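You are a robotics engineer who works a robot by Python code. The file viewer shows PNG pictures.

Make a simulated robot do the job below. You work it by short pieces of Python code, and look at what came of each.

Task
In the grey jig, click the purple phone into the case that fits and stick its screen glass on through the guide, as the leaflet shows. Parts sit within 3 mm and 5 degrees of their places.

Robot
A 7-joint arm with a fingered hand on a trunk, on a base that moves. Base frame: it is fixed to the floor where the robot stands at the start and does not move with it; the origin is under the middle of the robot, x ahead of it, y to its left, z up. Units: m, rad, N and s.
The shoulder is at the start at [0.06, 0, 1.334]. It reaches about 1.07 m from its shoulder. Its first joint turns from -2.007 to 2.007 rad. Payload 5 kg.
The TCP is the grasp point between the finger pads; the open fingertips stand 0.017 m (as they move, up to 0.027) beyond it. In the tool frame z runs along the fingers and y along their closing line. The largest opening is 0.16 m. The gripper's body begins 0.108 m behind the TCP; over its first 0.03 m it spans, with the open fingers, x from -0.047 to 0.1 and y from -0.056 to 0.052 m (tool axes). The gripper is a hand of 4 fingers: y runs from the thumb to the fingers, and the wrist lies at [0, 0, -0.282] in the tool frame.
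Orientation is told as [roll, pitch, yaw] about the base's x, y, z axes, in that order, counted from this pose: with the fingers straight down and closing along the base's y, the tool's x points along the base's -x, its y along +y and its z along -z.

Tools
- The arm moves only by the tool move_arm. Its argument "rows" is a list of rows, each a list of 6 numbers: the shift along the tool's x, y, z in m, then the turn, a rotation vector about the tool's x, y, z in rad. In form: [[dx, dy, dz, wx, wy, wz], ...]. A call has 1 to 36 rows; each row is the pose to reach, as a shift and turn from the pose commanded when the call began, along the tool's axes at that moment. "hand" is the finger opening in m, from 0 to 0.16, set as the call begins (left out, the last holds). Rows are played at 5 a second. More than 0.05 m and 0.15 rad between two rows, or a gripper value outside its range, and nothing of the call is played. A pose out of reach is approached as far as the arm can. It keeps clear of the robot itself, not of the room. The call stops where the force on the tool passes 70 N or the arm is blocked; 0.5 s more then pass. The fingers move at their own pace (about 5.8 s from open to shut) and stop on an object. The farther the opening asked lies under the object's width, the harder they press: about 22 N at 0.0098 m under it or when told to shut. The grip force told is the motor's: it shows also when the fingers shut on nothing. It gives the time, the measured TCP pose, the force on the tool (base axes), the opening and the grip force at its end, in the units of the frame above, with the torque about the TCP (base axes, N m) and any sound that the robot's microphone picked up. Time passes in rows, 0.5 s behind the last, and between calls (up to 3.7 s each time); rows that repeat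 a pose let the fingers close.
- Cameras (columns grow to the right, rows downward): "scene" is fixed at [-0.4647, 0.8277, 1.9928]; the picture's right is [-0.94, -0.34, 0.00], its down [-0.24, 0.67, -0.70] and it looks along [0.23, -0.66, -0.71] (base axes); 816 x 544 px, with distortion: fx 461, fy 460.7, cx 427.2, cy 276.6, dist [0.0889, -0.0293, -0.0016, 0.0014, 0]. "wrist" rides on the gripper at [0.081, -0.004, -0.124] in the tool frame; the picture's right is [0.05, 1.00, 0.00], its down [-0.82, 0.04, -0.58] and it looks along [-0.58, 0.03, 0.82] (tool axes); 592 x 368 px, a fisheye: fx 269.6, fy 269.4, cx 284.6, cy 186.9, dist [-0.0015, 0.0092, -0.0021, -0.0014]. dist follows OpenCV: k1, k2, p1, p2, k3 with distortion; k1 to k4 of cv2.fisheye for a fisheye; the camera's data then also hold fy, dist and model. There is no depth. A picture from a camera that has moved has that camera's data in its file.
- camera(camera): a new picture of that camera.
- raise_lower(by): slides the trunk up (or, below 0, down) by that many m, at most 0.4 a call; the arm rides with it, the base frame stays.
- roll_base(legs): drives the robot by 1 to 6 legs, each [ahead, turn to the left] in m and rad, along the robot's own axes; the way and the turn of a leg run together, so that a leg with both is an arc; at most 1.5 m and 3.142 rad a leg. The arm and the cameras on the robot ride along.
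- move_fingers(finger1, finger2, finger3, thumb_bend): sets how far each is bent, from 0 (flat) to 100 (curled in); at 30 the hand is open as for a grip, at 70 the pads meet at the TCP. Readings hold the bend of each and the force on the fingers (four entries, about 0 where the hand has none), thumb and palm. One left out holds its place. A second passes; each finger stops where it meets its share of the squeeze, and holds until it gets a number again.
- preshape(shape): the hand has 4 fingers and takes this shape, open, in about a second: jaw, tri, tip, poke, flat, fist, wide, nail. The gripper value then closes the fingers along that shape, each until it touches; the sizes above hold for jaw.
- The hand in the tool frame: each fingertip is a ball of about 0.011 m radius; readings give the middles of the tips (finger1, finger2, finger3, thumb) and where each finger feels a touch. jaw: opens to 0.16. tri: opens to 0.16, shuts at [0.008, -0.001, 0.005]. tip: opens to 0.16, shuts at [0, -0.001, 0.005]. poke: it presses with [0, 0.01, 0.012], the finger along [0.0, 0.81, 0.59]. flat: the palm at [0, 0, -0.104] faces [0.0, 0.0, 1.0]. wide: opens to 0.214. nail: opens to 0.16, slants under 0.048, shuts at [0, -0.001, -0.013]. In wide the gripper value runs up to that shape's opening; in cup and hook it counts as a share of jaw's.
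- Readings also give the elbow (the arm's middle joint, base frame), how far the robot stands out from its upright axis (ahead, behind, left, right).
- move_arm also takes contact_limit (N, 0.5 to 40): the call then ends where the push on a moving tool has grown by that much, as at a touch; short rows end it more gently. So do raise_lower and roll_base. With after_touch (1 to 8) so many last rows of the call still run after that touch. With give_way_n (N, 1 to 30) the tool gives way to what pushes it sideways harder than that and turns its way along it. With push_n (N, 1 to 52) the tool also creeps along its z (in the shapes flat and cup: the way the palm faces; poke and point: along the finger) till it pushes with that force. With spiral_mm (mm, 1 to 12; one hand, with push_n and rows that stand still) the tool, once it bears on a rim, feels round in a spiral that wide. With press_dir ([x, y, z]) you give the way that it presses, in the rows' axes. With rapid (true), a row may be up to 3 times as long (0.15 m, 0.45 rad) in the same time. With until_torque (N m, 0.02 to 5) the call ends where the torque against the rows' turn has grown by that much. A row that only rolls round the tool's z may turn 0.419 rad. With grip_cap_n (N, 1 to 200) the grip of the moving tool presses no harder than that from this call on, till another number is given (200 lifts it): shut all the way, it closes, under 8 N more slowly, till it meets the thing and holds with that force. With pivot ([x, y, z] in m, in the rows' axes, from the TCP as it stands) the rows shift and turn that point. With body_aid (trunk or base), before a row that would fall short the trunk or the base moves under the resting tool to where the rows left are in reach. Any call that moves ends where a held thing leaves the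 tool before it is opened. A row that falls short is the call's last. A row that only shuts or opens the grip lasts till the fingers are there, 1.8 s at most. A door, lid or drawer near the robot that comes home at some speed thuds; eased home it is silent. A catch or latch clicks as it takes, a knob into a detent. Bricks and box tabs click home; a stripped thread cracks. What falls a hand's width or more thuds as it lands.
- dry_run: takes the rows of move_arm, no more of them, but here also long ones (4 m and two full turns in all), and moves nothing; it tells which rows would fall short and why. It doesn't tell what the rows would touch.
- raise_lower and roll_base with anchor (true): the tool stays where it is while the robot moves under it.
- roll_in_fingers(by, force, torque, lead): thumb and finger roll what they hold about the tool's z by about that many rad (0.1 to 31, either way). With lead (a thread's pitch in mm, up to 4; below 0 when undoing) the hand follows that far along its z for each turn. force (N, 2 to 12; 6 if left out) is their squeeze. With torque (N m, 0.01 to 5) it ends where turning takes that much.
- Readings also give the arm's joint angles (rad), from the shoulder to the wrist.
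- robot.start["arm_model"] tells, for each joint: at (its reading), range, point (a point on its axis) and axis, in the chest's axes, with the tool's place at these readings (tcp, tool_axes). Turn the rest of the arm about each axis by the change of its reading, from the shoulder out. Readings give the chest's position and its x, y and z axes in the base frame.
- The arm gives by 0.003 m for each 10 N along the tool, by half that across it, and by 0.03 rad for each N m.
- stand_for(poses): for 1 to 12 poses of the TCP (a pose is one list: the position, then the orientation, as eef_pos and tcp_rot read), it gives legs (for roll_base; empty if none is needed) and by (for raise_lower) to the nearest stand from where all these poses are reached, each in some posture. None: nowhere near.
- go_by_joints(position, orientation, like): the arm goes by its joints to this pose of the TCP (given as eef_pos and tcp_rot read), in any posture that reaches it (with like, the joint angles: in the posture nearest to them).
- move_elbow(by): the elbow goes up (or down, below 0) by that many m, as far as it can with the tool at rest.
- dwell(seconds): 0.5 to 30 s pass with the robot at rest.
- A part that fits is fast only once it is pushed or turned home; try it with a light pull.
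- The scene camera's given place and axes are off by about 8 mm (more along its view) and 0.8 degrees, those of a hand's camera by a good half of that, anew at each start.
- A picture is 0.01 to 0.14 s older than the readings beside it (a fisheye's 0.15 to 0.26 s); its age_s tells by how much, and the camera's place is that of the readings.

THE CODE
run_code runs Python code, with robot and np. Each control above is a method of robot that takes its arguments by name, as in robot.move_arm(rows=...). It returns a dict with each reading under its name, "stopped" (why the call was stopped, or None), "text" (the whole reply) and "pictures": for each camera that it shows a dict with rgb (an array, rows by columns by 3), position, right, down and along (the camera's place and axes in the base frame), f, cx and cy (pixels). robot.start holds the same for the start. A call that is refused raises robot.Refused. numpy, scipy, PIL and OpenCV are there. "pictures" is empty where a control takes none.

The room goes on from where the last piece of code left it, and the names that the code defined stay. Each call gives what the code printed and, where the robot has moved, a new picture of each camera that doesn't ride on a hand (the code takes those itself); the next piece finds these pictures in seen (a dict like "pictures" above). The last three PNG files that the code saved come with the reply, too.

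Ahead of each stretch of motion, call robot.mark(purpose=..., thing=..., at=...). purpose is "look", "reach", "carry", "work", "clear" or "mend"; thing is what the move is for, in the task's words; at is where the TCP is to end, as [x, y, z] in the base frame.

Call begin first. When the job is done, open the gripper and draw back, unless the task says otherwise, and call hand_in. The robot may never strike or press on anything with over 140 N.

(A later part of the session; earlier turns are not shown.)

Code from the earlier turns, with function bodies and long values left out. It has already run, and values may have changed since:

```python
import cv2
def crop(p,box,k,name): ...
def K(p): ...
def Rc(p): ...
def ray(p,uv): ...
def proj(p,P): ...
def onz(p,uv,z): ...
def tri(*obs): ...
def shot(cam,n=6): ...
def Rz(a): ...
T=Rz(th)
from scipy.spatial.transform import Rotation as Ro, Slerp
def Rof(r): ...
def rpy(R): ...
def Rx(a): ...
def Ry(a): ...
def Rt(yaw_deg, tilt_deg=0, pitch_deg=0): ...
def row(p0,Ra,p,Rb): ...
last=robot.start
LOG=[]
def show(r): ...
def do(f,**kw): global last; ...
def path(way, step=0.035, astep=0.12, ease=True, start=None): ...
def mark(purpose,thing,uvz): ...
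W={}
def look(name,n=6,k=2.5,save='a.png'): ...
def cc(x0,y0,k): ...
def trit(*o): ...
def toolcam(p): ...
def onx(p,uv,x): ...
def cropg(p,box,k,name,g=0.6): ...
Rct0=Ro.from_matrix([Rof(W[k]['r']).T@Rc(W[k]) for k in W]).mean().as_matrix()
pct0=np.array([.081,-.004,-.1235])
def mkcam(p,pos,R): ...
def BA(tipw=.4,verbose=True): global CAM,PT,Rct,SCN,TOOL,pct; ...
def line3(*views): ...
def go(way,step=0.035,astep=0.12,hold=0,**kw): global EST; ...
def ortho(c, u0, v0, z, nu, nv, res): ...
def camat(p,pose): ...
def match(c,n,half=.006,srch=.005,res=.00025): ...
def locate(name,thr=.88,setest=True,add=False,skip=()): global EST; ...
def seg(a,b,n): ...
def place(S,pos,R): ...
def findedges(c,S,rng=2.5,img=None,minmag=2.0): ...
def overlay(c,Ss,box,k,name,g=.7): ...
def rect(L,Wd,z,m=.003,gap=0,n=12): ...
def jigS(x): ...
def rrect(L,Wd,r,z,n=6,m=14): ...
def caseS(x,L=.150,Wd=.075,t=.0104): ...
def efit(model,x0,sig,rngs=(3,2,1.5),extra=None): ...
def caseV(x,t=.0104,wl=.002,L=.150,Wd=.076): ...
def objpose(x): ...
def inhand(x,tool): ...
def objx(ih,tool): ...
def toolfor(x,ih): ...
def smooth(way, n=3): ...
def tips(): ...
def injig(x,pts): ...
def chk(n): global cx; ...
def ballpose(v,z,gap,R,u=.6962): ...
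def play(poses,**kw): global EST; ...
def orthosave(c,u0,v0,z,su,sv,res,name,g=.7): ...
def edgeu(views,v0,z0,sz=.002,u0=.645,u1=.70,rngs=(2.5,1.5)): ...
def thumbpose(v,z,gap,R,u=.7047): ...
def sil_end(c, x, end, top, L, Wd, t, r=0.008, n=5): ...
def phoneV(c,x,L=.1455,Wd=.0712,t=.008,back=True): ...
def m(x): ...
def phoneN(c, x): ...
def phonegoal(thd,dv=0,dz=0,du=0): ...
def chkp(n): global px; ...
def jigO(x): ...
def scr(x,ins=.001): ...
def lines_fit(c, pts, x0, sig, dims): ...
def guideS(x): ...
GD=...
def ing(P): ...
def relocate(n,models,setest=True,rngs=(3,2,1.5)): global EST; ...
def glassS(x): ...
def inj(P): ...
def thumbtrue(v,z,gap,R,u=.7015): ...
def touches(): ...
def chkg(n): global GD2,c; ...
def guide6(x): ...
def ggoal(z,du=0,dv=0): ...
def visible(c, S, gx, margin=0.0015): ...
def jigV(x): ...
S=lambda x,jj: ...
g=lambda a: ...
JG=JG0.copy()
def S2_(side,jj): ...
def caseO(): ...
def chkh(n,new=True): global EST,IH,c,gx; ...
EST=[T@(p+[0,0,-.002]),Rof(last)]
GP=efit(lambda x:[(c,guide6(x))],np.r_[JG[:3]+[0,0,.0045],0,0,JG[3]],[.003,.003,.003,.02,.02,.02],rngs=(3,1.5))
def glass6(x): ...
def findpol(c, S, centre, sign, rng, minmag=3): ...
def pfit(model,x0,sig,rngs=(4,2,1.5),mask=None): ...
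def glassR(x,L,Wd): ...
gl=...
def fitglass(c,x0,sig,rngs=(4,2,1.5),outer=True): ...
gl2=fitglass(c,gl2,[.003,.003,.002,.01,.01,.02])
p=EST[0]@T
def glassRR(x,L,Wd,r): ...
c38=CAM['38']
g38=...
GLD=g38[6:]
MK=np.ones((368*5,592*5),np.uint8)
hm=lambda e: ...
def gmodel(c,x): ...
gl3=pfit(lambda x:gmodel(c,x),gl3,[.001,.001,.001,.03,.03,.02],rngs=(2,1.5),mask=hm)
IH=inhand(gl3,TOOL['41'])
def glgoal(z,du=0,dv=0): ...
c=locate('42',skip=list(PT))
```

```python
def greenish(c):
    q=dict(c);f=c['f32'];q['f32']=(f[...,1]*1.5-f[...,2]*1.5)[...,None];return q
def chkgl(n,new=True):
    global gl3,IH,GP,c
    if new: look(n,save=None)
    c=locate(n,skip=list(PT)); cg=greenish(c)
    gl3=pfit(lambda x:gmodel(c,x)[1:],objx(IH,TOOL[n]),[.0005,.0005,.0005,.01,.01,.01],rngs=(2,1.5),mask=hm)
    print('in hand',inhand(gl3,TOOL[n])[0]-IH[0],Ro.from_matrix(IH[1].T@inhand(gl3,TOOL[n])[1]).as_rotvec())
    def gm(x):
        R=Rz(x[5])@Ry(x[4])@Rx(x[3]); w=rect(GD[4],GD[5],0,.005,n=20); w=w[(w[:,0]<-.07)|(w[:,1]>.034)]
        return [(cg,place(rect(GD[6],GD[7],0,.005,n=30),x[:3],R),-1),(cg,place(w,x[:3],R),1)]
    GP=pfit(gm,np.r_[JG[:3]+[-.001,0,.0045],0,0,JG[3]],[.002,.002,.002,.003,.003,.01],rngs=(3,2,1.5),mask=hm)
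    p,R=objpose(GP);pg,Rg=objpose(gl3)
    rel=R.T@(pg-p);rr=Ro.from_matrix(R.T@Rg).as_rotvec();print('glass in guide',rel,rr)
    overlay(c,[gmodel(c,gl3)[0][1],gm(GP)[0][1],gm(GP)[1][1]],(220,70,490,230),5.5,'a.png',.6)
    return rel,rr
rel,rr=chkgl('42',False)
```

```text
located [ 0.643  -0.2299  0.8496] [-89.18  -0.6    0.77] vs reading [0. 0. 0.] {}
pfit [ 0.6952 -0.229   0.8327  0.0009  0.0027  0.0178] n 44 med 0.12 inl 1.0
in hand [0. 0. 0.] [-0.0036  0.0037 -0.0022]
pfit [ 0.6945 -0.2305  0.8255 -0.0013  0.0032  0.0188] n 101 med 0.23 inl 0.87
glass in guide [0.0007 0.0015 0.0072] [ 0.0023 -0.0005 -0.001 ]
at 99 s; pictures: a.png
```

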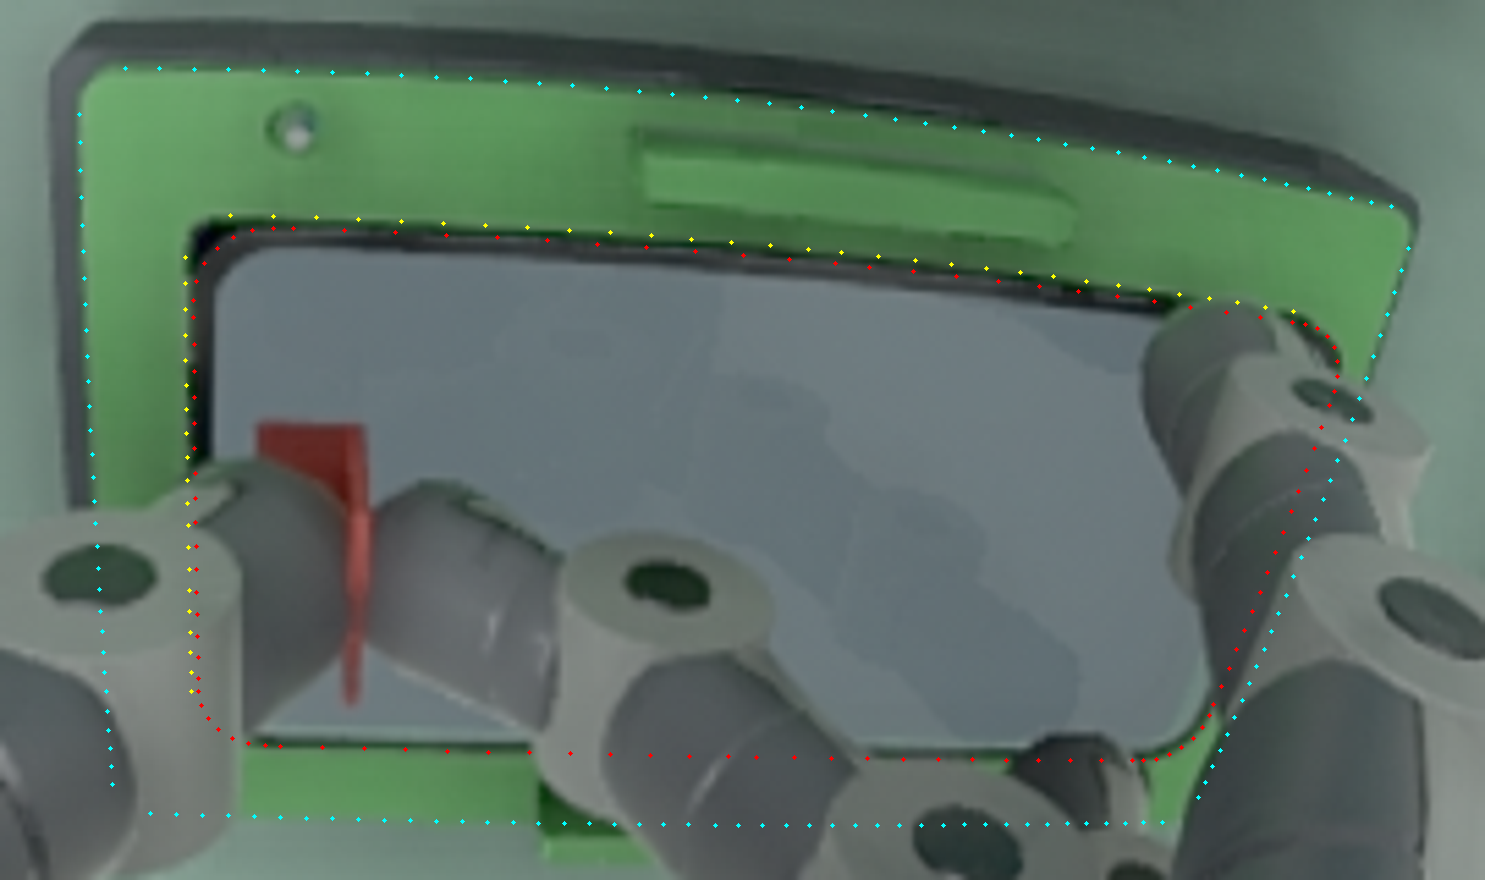

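```python
p=EST[0]@T
go([(p+[-.0006,-.0014,-.0055],EST[1])],step=.0025,contact_limit=2.5)
rel,rr=chkgl('43')
```

```text
t 100.4 uvz [ 0.6432 -0.2317  0.8441] yaw,pitch,tilt [-89.2  -0.7   0.7] F [ 0.5  0.  -0.6] M [-0.01 -0.02 -0.01] gap 0.0001 gf 8.0 ff [0.0, 6.2, 0.0, 0.0, 8.1, 0.0] stop None
    ['touch: [-, [0.0006, -0.0001, 0.0052], -, [0.0001, -0.0044, 0.0071]]', "joints allow a turn about the tool's z of: [4.363, -2.967]"]
cam in tool [ 0.082  -0.0038 -0.121 ]
located [ 0.6432 -0.2311  0.8432] [-89.21  -0.7    0.76] vs reading [0. 0. 0.] {}
pfit [ 0.6955 -0.2302  0.8266  0.0004 -0.0059  0.0164] n 43 med 0.12 inl 1.0
in hand [ 0.      0.     -0.0002] [-0.004 -0.003 -0.003]
pfit [ 0.6948 -0.2296  0.8242 -0.0016  0.0035  0.0187] n 102 med 0.25 inl 0.81
glass in guide [ 0.0007 -0.0006  0.0024] [ 0.002  -0.0094 -0.0023]
at 100 s; pictures: scene, a.png
```

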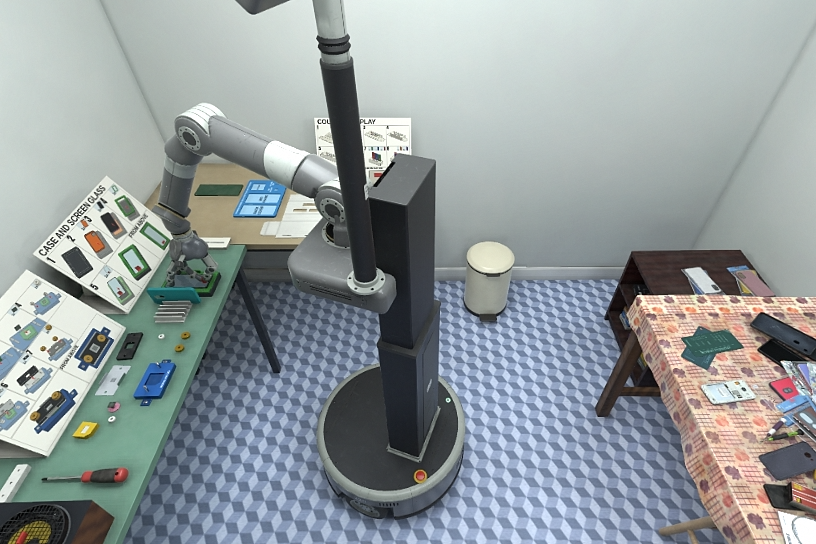

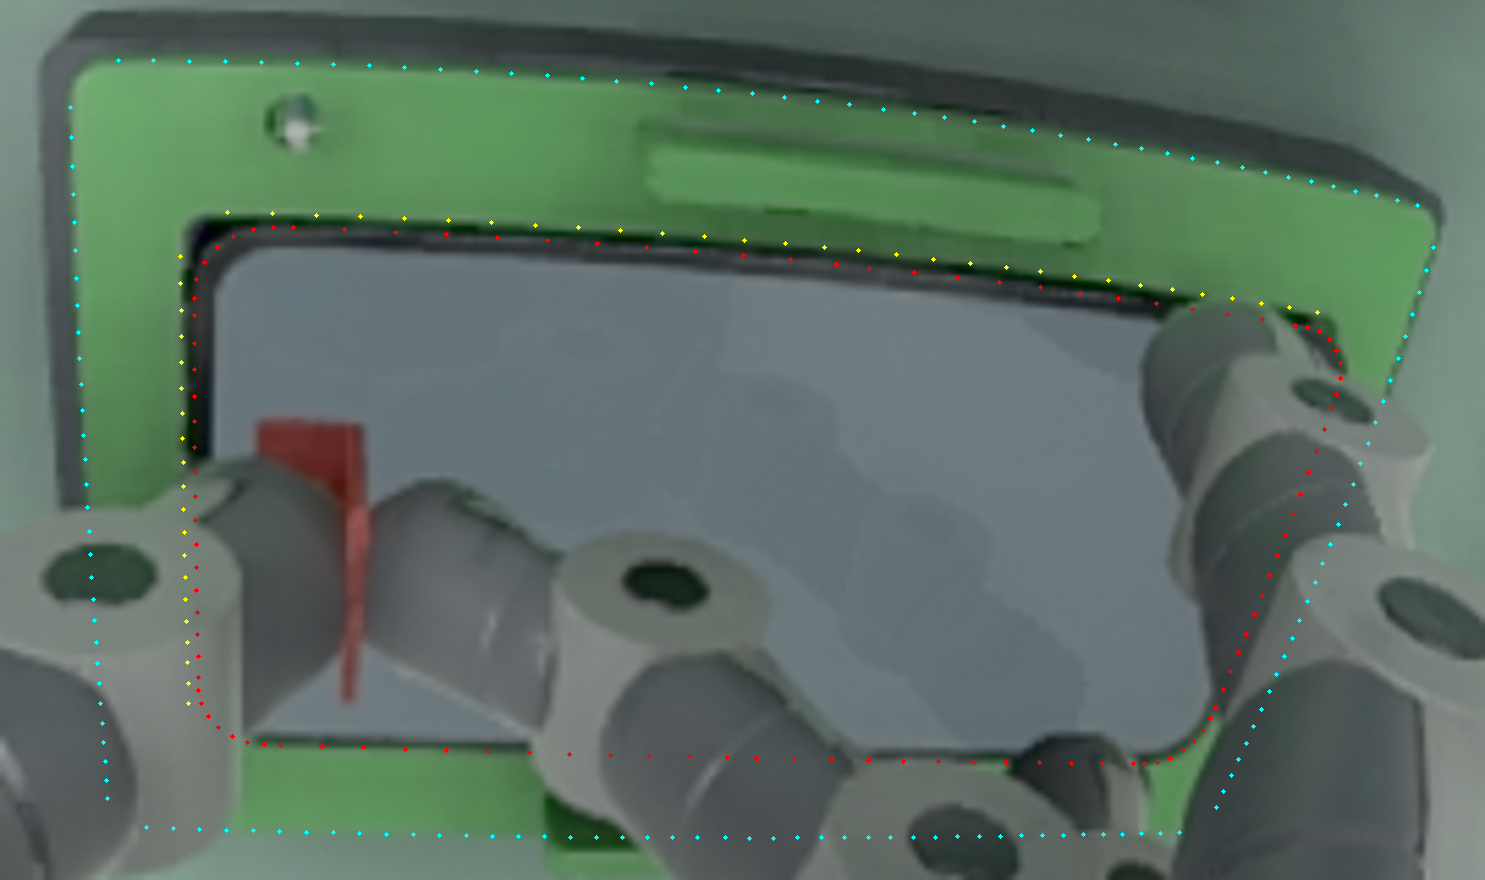

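```python
p=EST[0]@T
go([(p+[-.0006,.0002,-.001],EST[1]),(p+[-.0006,.0002,-.0065],EST[1])],step=.0015,contact_limit=2.5)
rel,rr=chkgl('44');print(touches(),last['fingertips'])
cropg(W['44'],(220,70,490,230),5.5,'b.png',.6)
```

```text
t 101.9 uvz [ 0.6415 -0.2315  0.8383] yaw,pitch,tilt [-89.2  -0.7   0.7] F [-0.2  0.6 -0.3] M [ 0.02  0.02 -0.01] gap 0.0001 gf 8.4 ff [0.0, 6.3, 0.0, 0.0, 9.4, 0.1] stop None
    ['touch: [-, [0.0, -0.0004, 0.0055], -, [0.0004, -0.0066, 0.0073]]', "joints allow a turn about the tool's z of: [4.363, -2.967]"]
cam in tool [ 0.0817 -0.0028 -0.1229]
located [ 0.642  -0.2311  0.8383] [-89.19  -0.65   0.78] vs reading [0. 0. 0.] {}
pfit [ 0.6942 -0.2302  0.8218 -0.001  -0.0116  0.0175] n 41 med 0.11 inl 1.0
in hand [-0.      0.     -0.0003] [-0.0057 -0.0096 -0.0022]
pfit [ 0.6942 -0.2294  0.8263 -0.0013  0.0032  0.0154] n 97 med 0.23 inl 0.91
glass in guide [ 0.     -0.0008 -0.0045] [ 0.0003 -0.0148  0.002 ]
[None, array([ 0.6417, -0.231 ,  0.8328]), None, array([ 0.6355, -0.2307,  0.8309])] [[0.0297, 0.0944, 0.0056], [-0.0001, 0.0077, 0.0049], [-0.0301, 0.0947, 0.0044], [0.0002, -0.0123, 0.0038]]
at 102 s; pictures: scene, a.png, b.png
```

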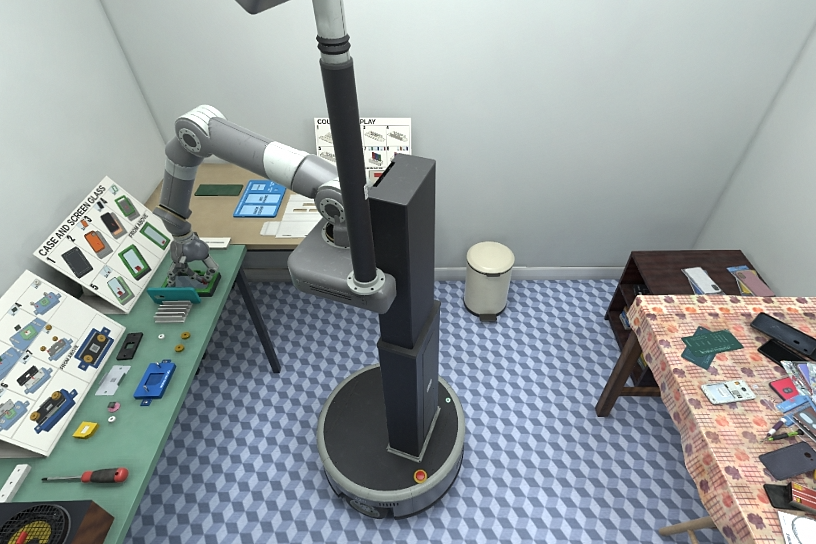

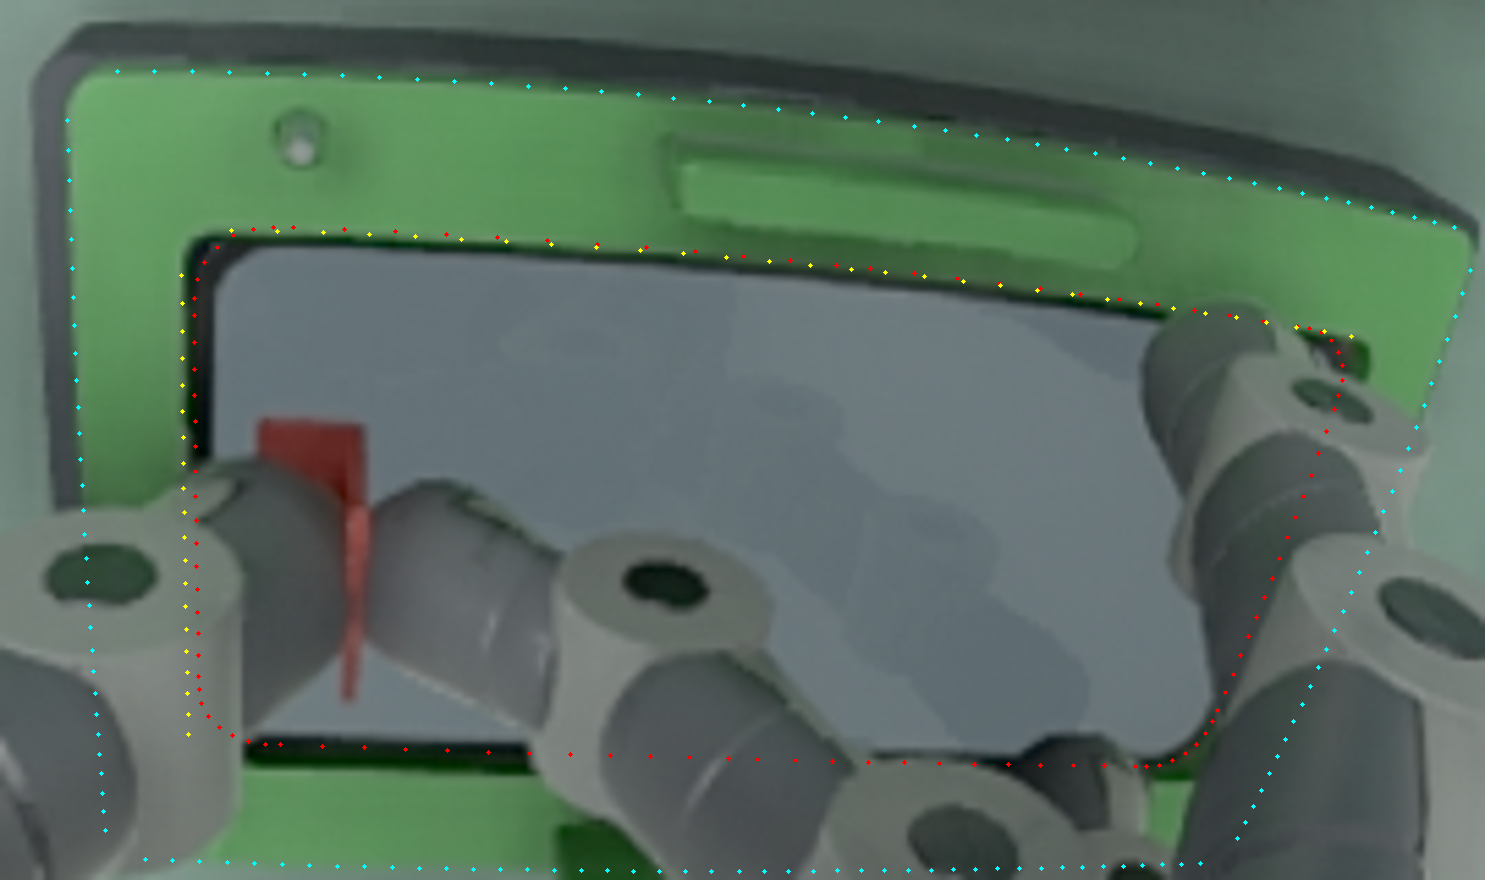

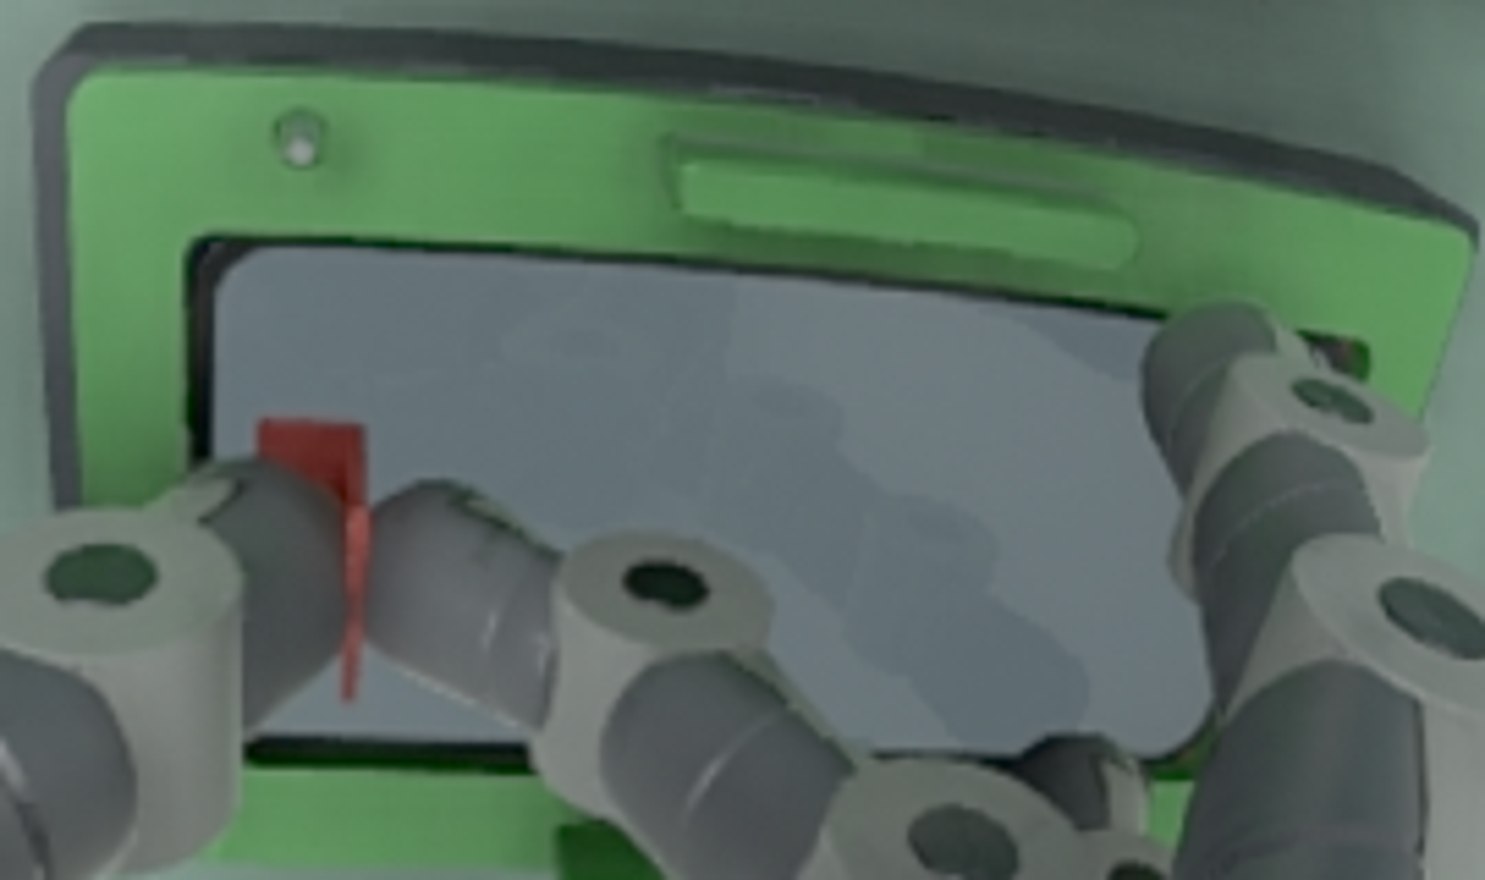

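```python
p=look('z0',save='a.png')
s=shot('scene',6)
crop(s,(0,0,816,544),1.5,'b.png')
print([k for k in W])
print(JG,GD,GLD)
```

```text
cam in tool [ 0.0817 -0.0028 -0.1229]
['0', '1', '2', '3', '4', '5', '6', '7', '8', '9', '10', '11', '12', '13', '14', '15', '16', '17', '18', '19', '20', '21', '22', '23', '24', '25', '26', '27', '28', '29', '30', '31', '32', '33', '34', '35', '36', '37', '38', '39', '40', '41', '42', '43', '44', 'z0']
[ 0.6965 -0.2298  0.8203  0.0177  0.1513  0.0773  0.1758  0.1039] [ 0.6988 -0.3544  0.8067  0.0505  0.1432  0.0691  0.1658  0.1019] [0.1415 0.0683 0.0022 0.0083 0.007 ]
at 102 s; pictures: a.png, b.png
```

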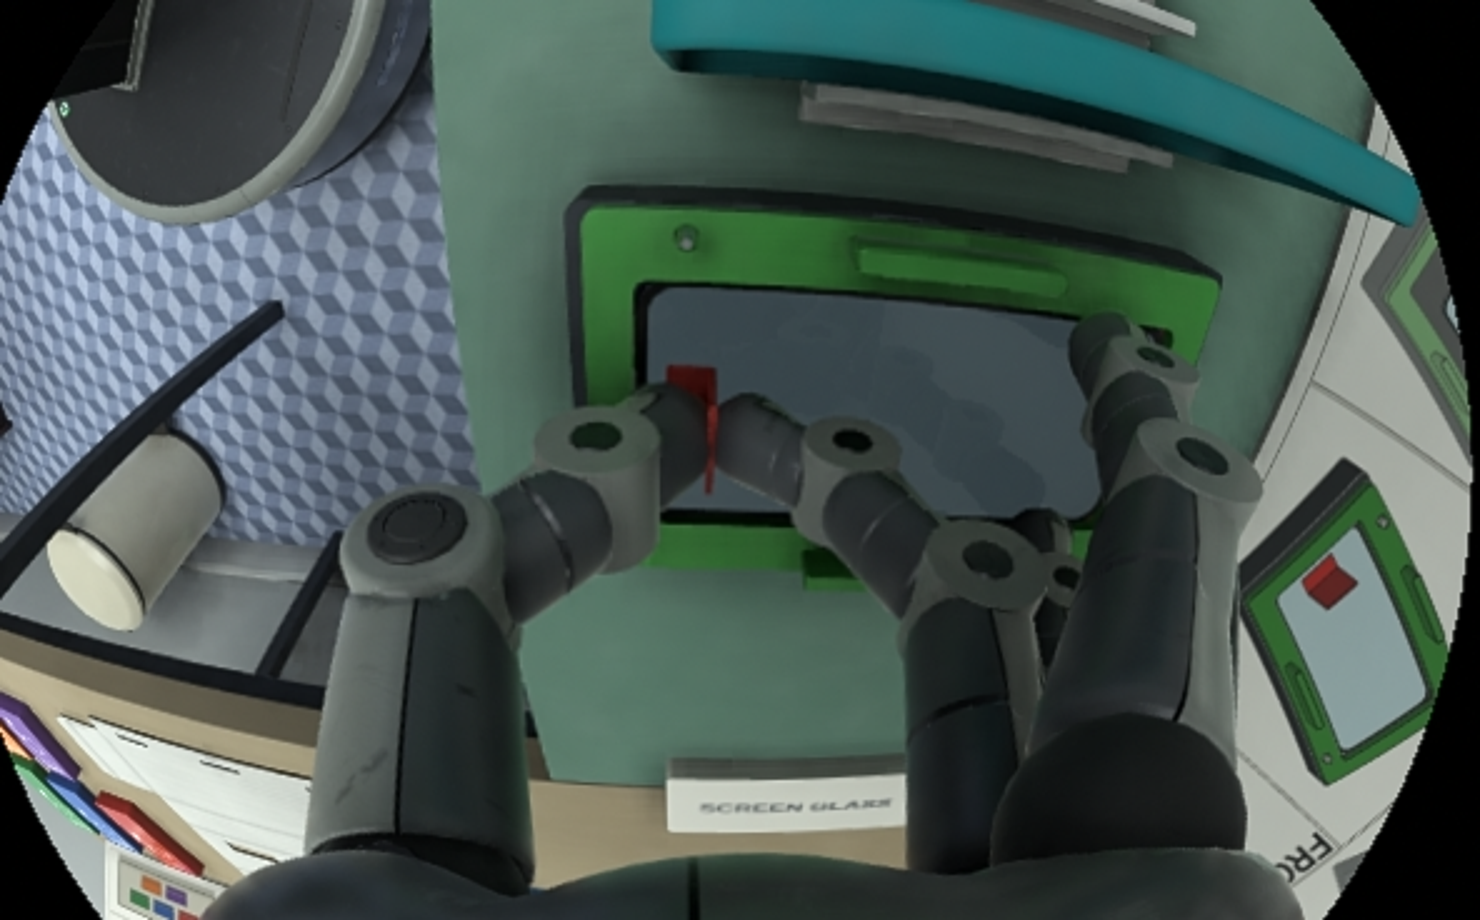

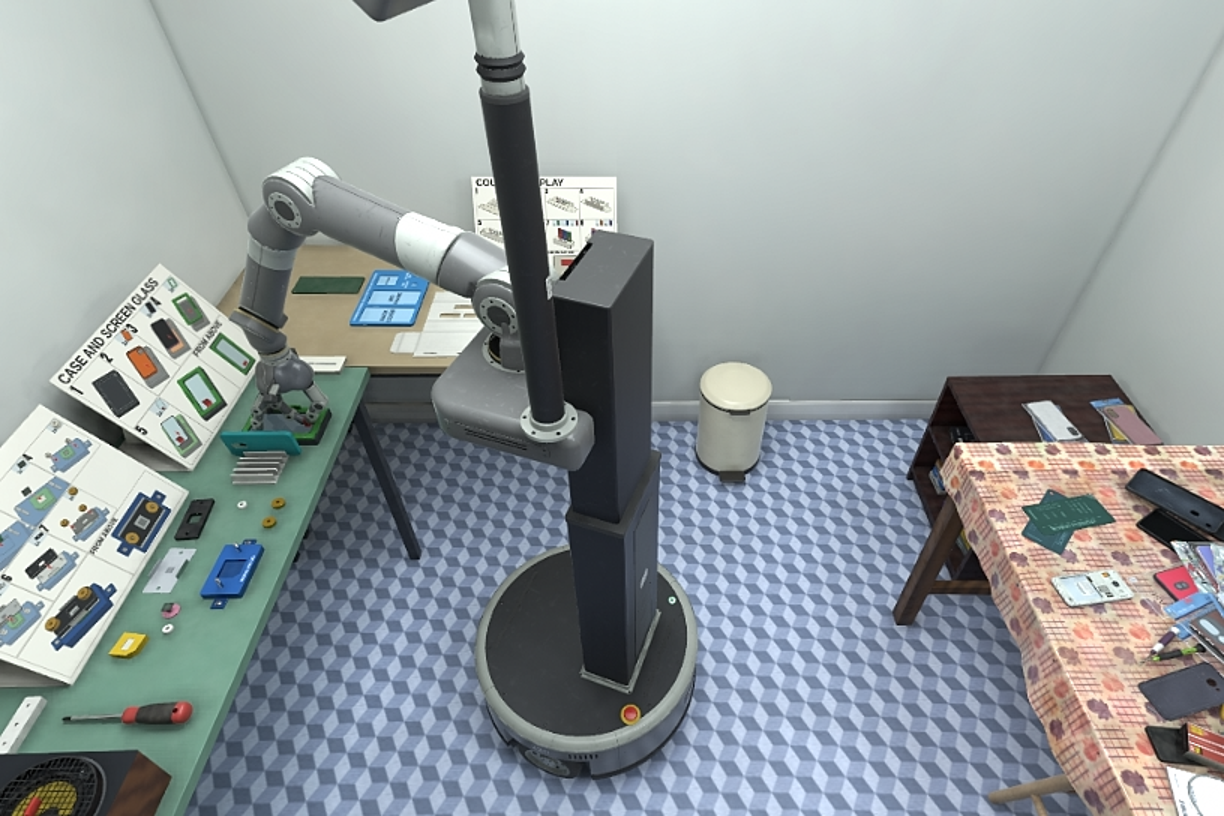

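```python
from PIL import Image
ims=[W[str(i)]['rgb'] for i in range(0,12)]
m=np.vstack([np.hstack(ims[i*3:i*3+3]) for i in range(4)])
Image.fromarray(m).save('a.png')
crop(s,(20,160,200,330),7,'b.png')
```

```text
at 102 s; pictures: a.png, b.png
```

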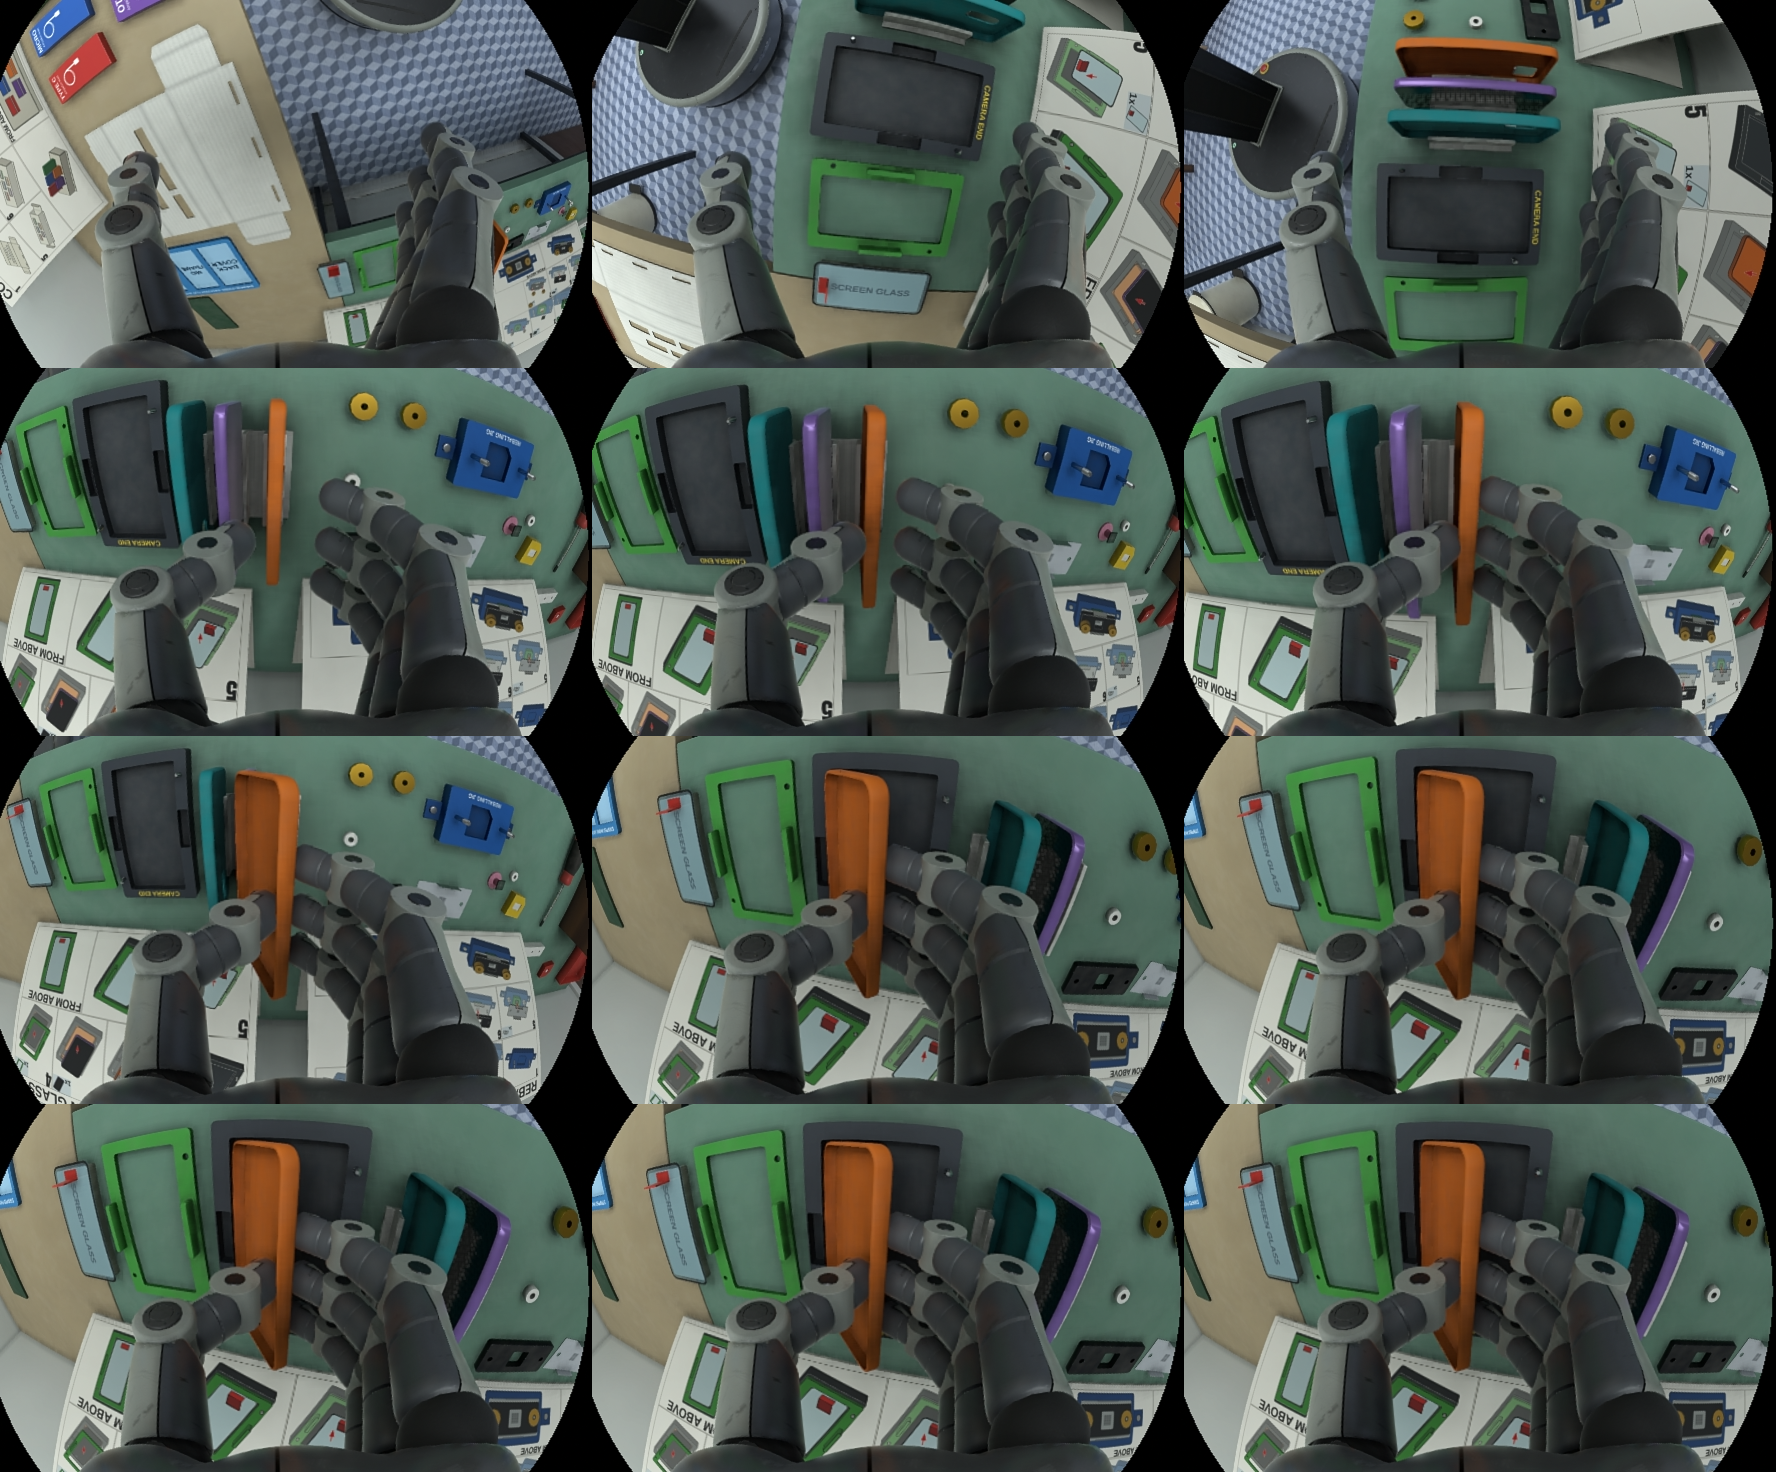

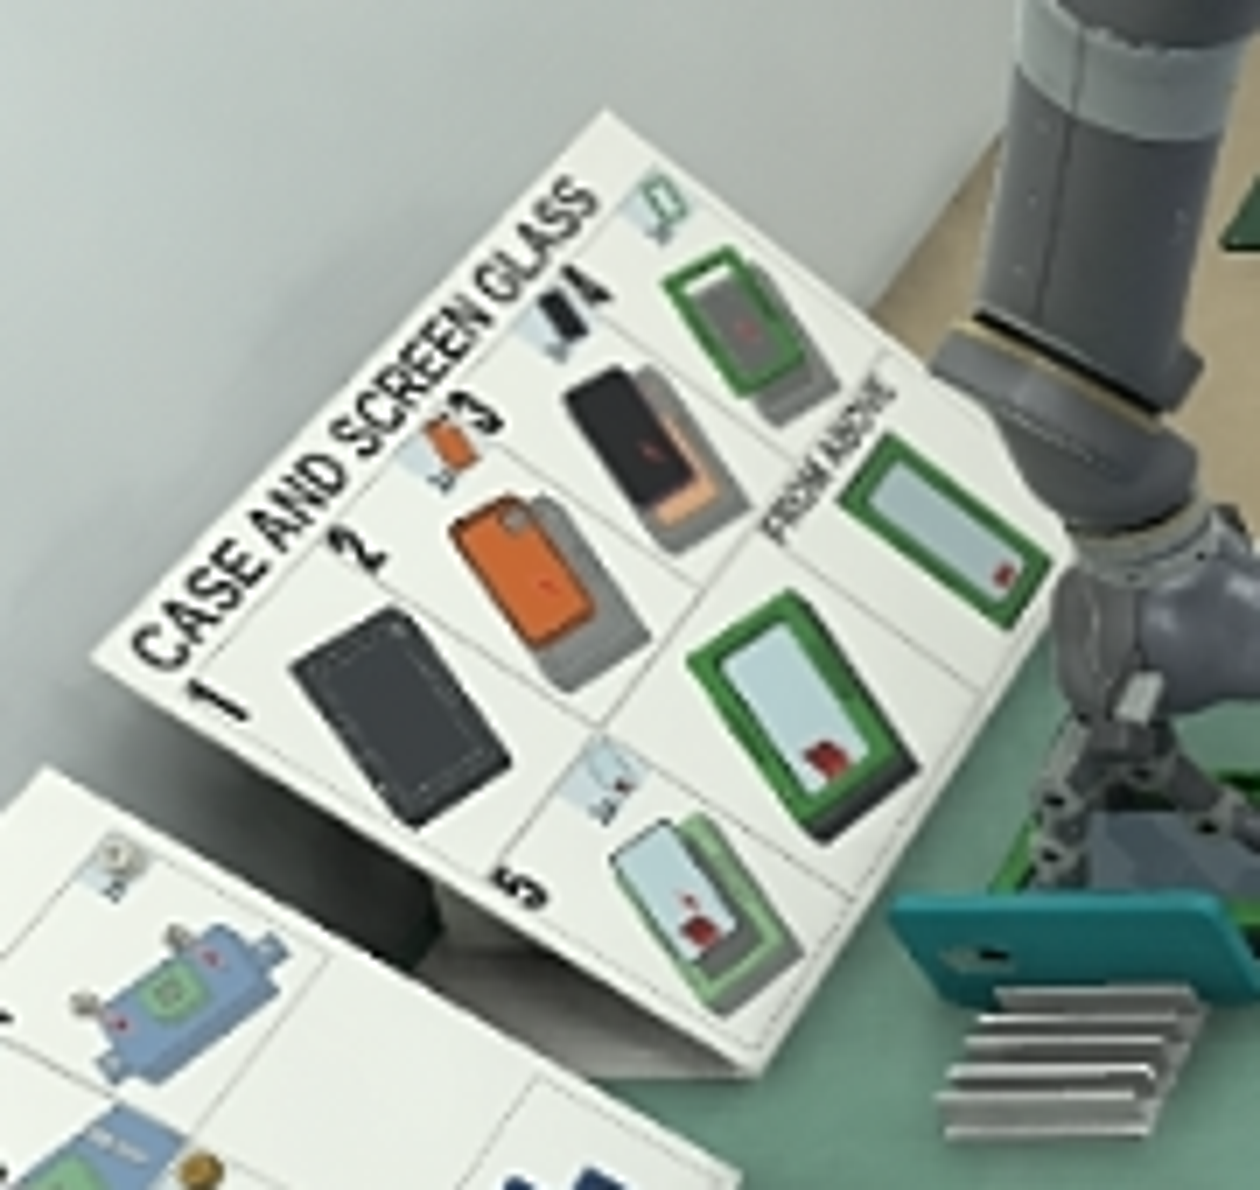

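```python
p0=EST[0]@T
tgt=p0+[0,0.0005,-0.003]
mark('carry','screen glass',tgt)
r=go([(tgt,Rt(-89.2,0.4,-0.4))],step=0.0006,contact_limit=2.5)
print(r['text']); print(tips().round(4)); print(touches())
look('45',save='a.png'); chkgl('45')
```

```text
t 103.1 uvz [ 0.6417 -0.2311  0.8378] yaw,pitch,tilt [-89.1  -0.6   0.5] F [ 0.5 -0.8  0.5] M [ 0.02 -0.01  0.  ] gap 0.0001 gf 7.4 ff [0.1, 6.7, 0.1, 0.1, 11.2, 0.1] stop stopped in row 4: the force on the tool changed by as much as was asked; the commanded pose now lies on the row's line, as far along as the tool got
    ['touch: [-, [0.0003, 0.0004, 0.0072], -, [0.0008, -0.0058, 0.0077]]', "joints allow a turn about the tool's z of: [4.363, -2.967]", "stopped in row 4: the force on the tool changed by as much as was asked; the commanded pose now lies on the row's line, as far along as the tool got"]
time_s: 103.1
eef_pos: [0.682, -0.0043, 0.8378]
tcp_rot: [0.01, 0.009, -1.216]
contact_force: [0.7, -0.6, 0.5]
moment: [0.02, 0.0, 0.0]
finger_gap: 0.0001
grasp_force: 7.4
shape: tip
bend: [27.0, 71.0, 28.0, 70.0]
finger forces: [0.1, 6.7, 0.1, 0.1, 11.2, 0.1]
fingertips: [[0.0297, 0.0944, 0.0056], [-0.0001, 0.0077, 0.0049], [-0.0301, 0.0947, 0.0044], [0.0002, -0.0123, 0.0038]]
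touch: [-, [0.0003, 0.0004, 0.0072], -, [0.0008, -0.0058, 0.0077]]
joint angles: [0.019, 1.218, 0.009, 1.356, -0.159, 0.651, -0.546]
elbow: [0.4386, -0.0059, 1.4304]
joints allow a turn about the tool's z of: [4.363, -2.967]
trunk travel left (down, up): [-0.942, 0.048]
robot x, y, heading: [-0.0012, 0.001, 0.003]
stands out: [0.797, 0.302, 0.345, 0.345]
chest position: [-0.0002, -0.0001, 1.3329]
chest axes: [[1.0, 0.0, -0.0001], [0.0, 1.0, -0.0002], [0.0001, 0.0002, 1.0]]
stopped in row 4: the force on the tool changed by as much as was asked; the commanded pose now lies on the row's line, as far along as the tool got
[[ 0.7356 -0.1999  0.8334]
 [ 0.6494 -0.2311  0.833 ]
 [ 0.7368 -0.2597  0.8341]
 [ 0.6294 -0.2311  0.8339]]
[None, array([ 0.6421, -0.2308,  0.8306]), None, array([ 0.6359, -0.2303,  0.83  ])]
cam in tool [ 0.0818 -0.0034 -0.1222]
cam in tool [ 0.0818 -0.0034 -0.1222]
located [ 0.6419 -0.2306  0.8375] [-89.12  -0.56   0.57] vs reading [0. 0. 0.] {}
pfit [ 0.6942 -0.2299  0.8208 -0.0039 -0.0054  0.015 ] n 38 med 0.12 inl 0.97
in hand [-0.0001  0.0001 -0.0002] [-0.0051 -0.0051 -0.006 ]
pfit [ 0.6939 -0.2288  0.8256 -0.0015  0.0038  0.0199] n 99 med 0.24 inl 0.86
glass in guide [ 0.0004 -0.0011 -0.0047] [-0.0024 -0.0093 -0.0049]
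at 103 s; pictures: scene, a.png
```

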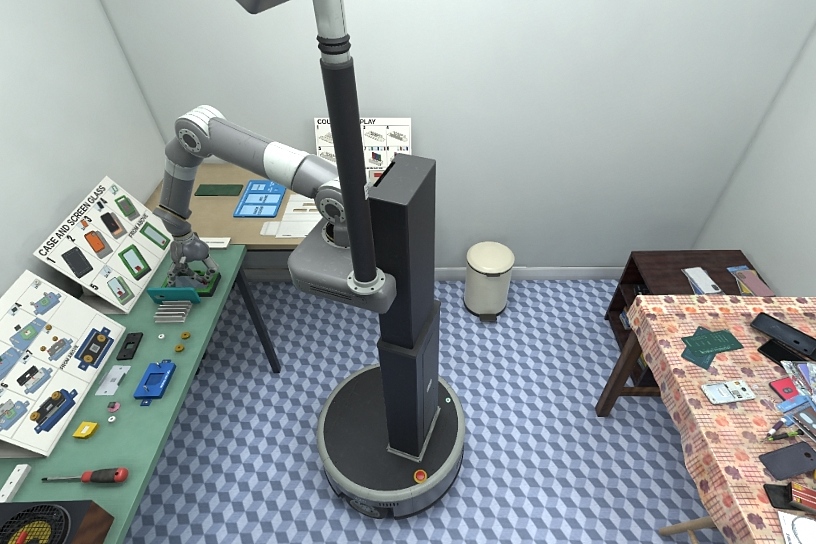

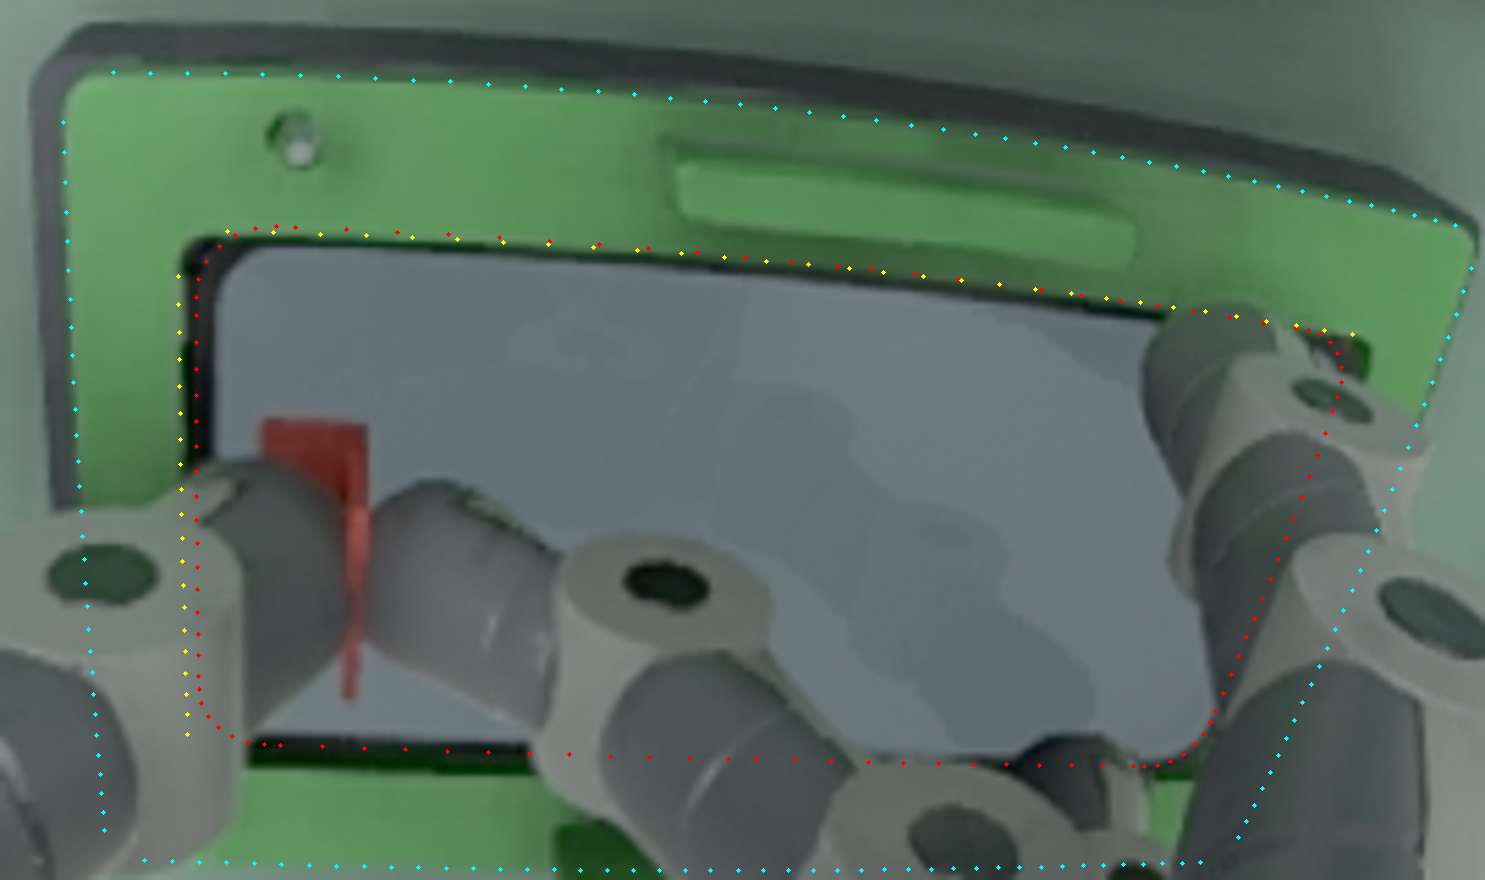

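```python
import cv2
K_=np.array([[269.6,0,284.6],[0,269.4,186.9],[0,0,1]]);D_=np.array([-0.0015,0.0092,-0.0021,-0.0014])
def rayt(px):
    x,y=cv2.fisheye.undistortPoints(np.array([[px]],float),K_,D_)[0,0]
    return Rct0@np.array([x,y,1.])
for n,px,x in [('th dip',(238,174),.012),('th dip edge',(238,162),.012),('th dip edge2',(214,177),.012),('th pip',(167,209),.014),('f2 dip',(340,176),.011),('f2 pip',(394,223),.012)]:
    d=rayt(px); t=(x-pct0[0])/d[0]; print(n,(pct0+t*d).round(4))
```

```text
th dip [ 0.012  -0.0225 -0.017 ]
th dip edge [ 0.012  -0.0242 -0.0057]
th dip edge2 [ 0.012  -0.0335 -0.0203]
th pip [ 0.014  -0.0471 -0.0473]
f2 dip [ 0.011   0.027  -0.0131]
f2 pip [ 0.012   0.0441 -0.048 ]
at 103 s; pictures: none, as the robot has not moved
```

```python
p0=EST[0]@T; Rn=EST[1].copy()
Rp=Rt(-89.1,0,-3)
end=np.array([0.698,-0.2295,0.846])
mark('reach','screen glass',end)
poses=[(p0+[0.0002,0,0.0001],Rn),(p0+[0.0008,0,0.0004],Rn),(p0+[0.0012,0,0.0015],Rn),(p0+[0.001,0,0.007],Rn),
       (p0+[0.001,0,0.016],Rt(-89.1,0.4,-1)),(p0+[0.002,0.0002,0.025],Rt(-89.1,0.3,-1.4)),(p0+[0.009,0.0004,0.030],Rt(-89.1,0.2,-1.8)),
       (p0+[0.022,0.0006,0.031],Rt(-89.1,0.1,-2.2)),(p0+[0.037,0.0008,0.028],Rt(-89.1,0,-2.6)),(p0+[0.049,0.001,0.021],Rp),(end+[-0.001,0,0.005],Rp),(end,Rp)]
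r=play(poses,hand=0.009)
print(r['fingertips']); print(tips().round(4))
look('46',save='a.png'); cropg(W['46'],(160,70,450,240),5,'b.png',.6)
```

```text
t 106.5 uvz [ 0.6971 -0.2306  0.8456] yaw,pitch,tilt [-89.2  -2.7   0.1] F [-0.2 -0.5  0.4] M [0.02 0.05 0.02] gap 0.0072 gf 0.1 ff [0.1, 0.0, 0.1, 0.0, 0.1, 0.0] stop None
    ["joints allow a turn about the tool's z of: [4.363, -2.793]"]
[[0.0307, 0.1244, -0.0149], [-0.0001, 0.0145, 0.0061], [-0.0302, 0.1223, -0.0125], [-0.0003, -0.017, 0.0048]]
[[ 0.821  -0.1968  0.8674]
 [ 0.7128 -0.2294  0.8407]
 [ 0.8199 -0.2578  0.8649]
 [ 0.6813 -0.2301  0.8403]]
cam in tool [ 0.0833 -0.0033 -0.1223]
at 107 s; pictures: scene, a.png, b.png
```

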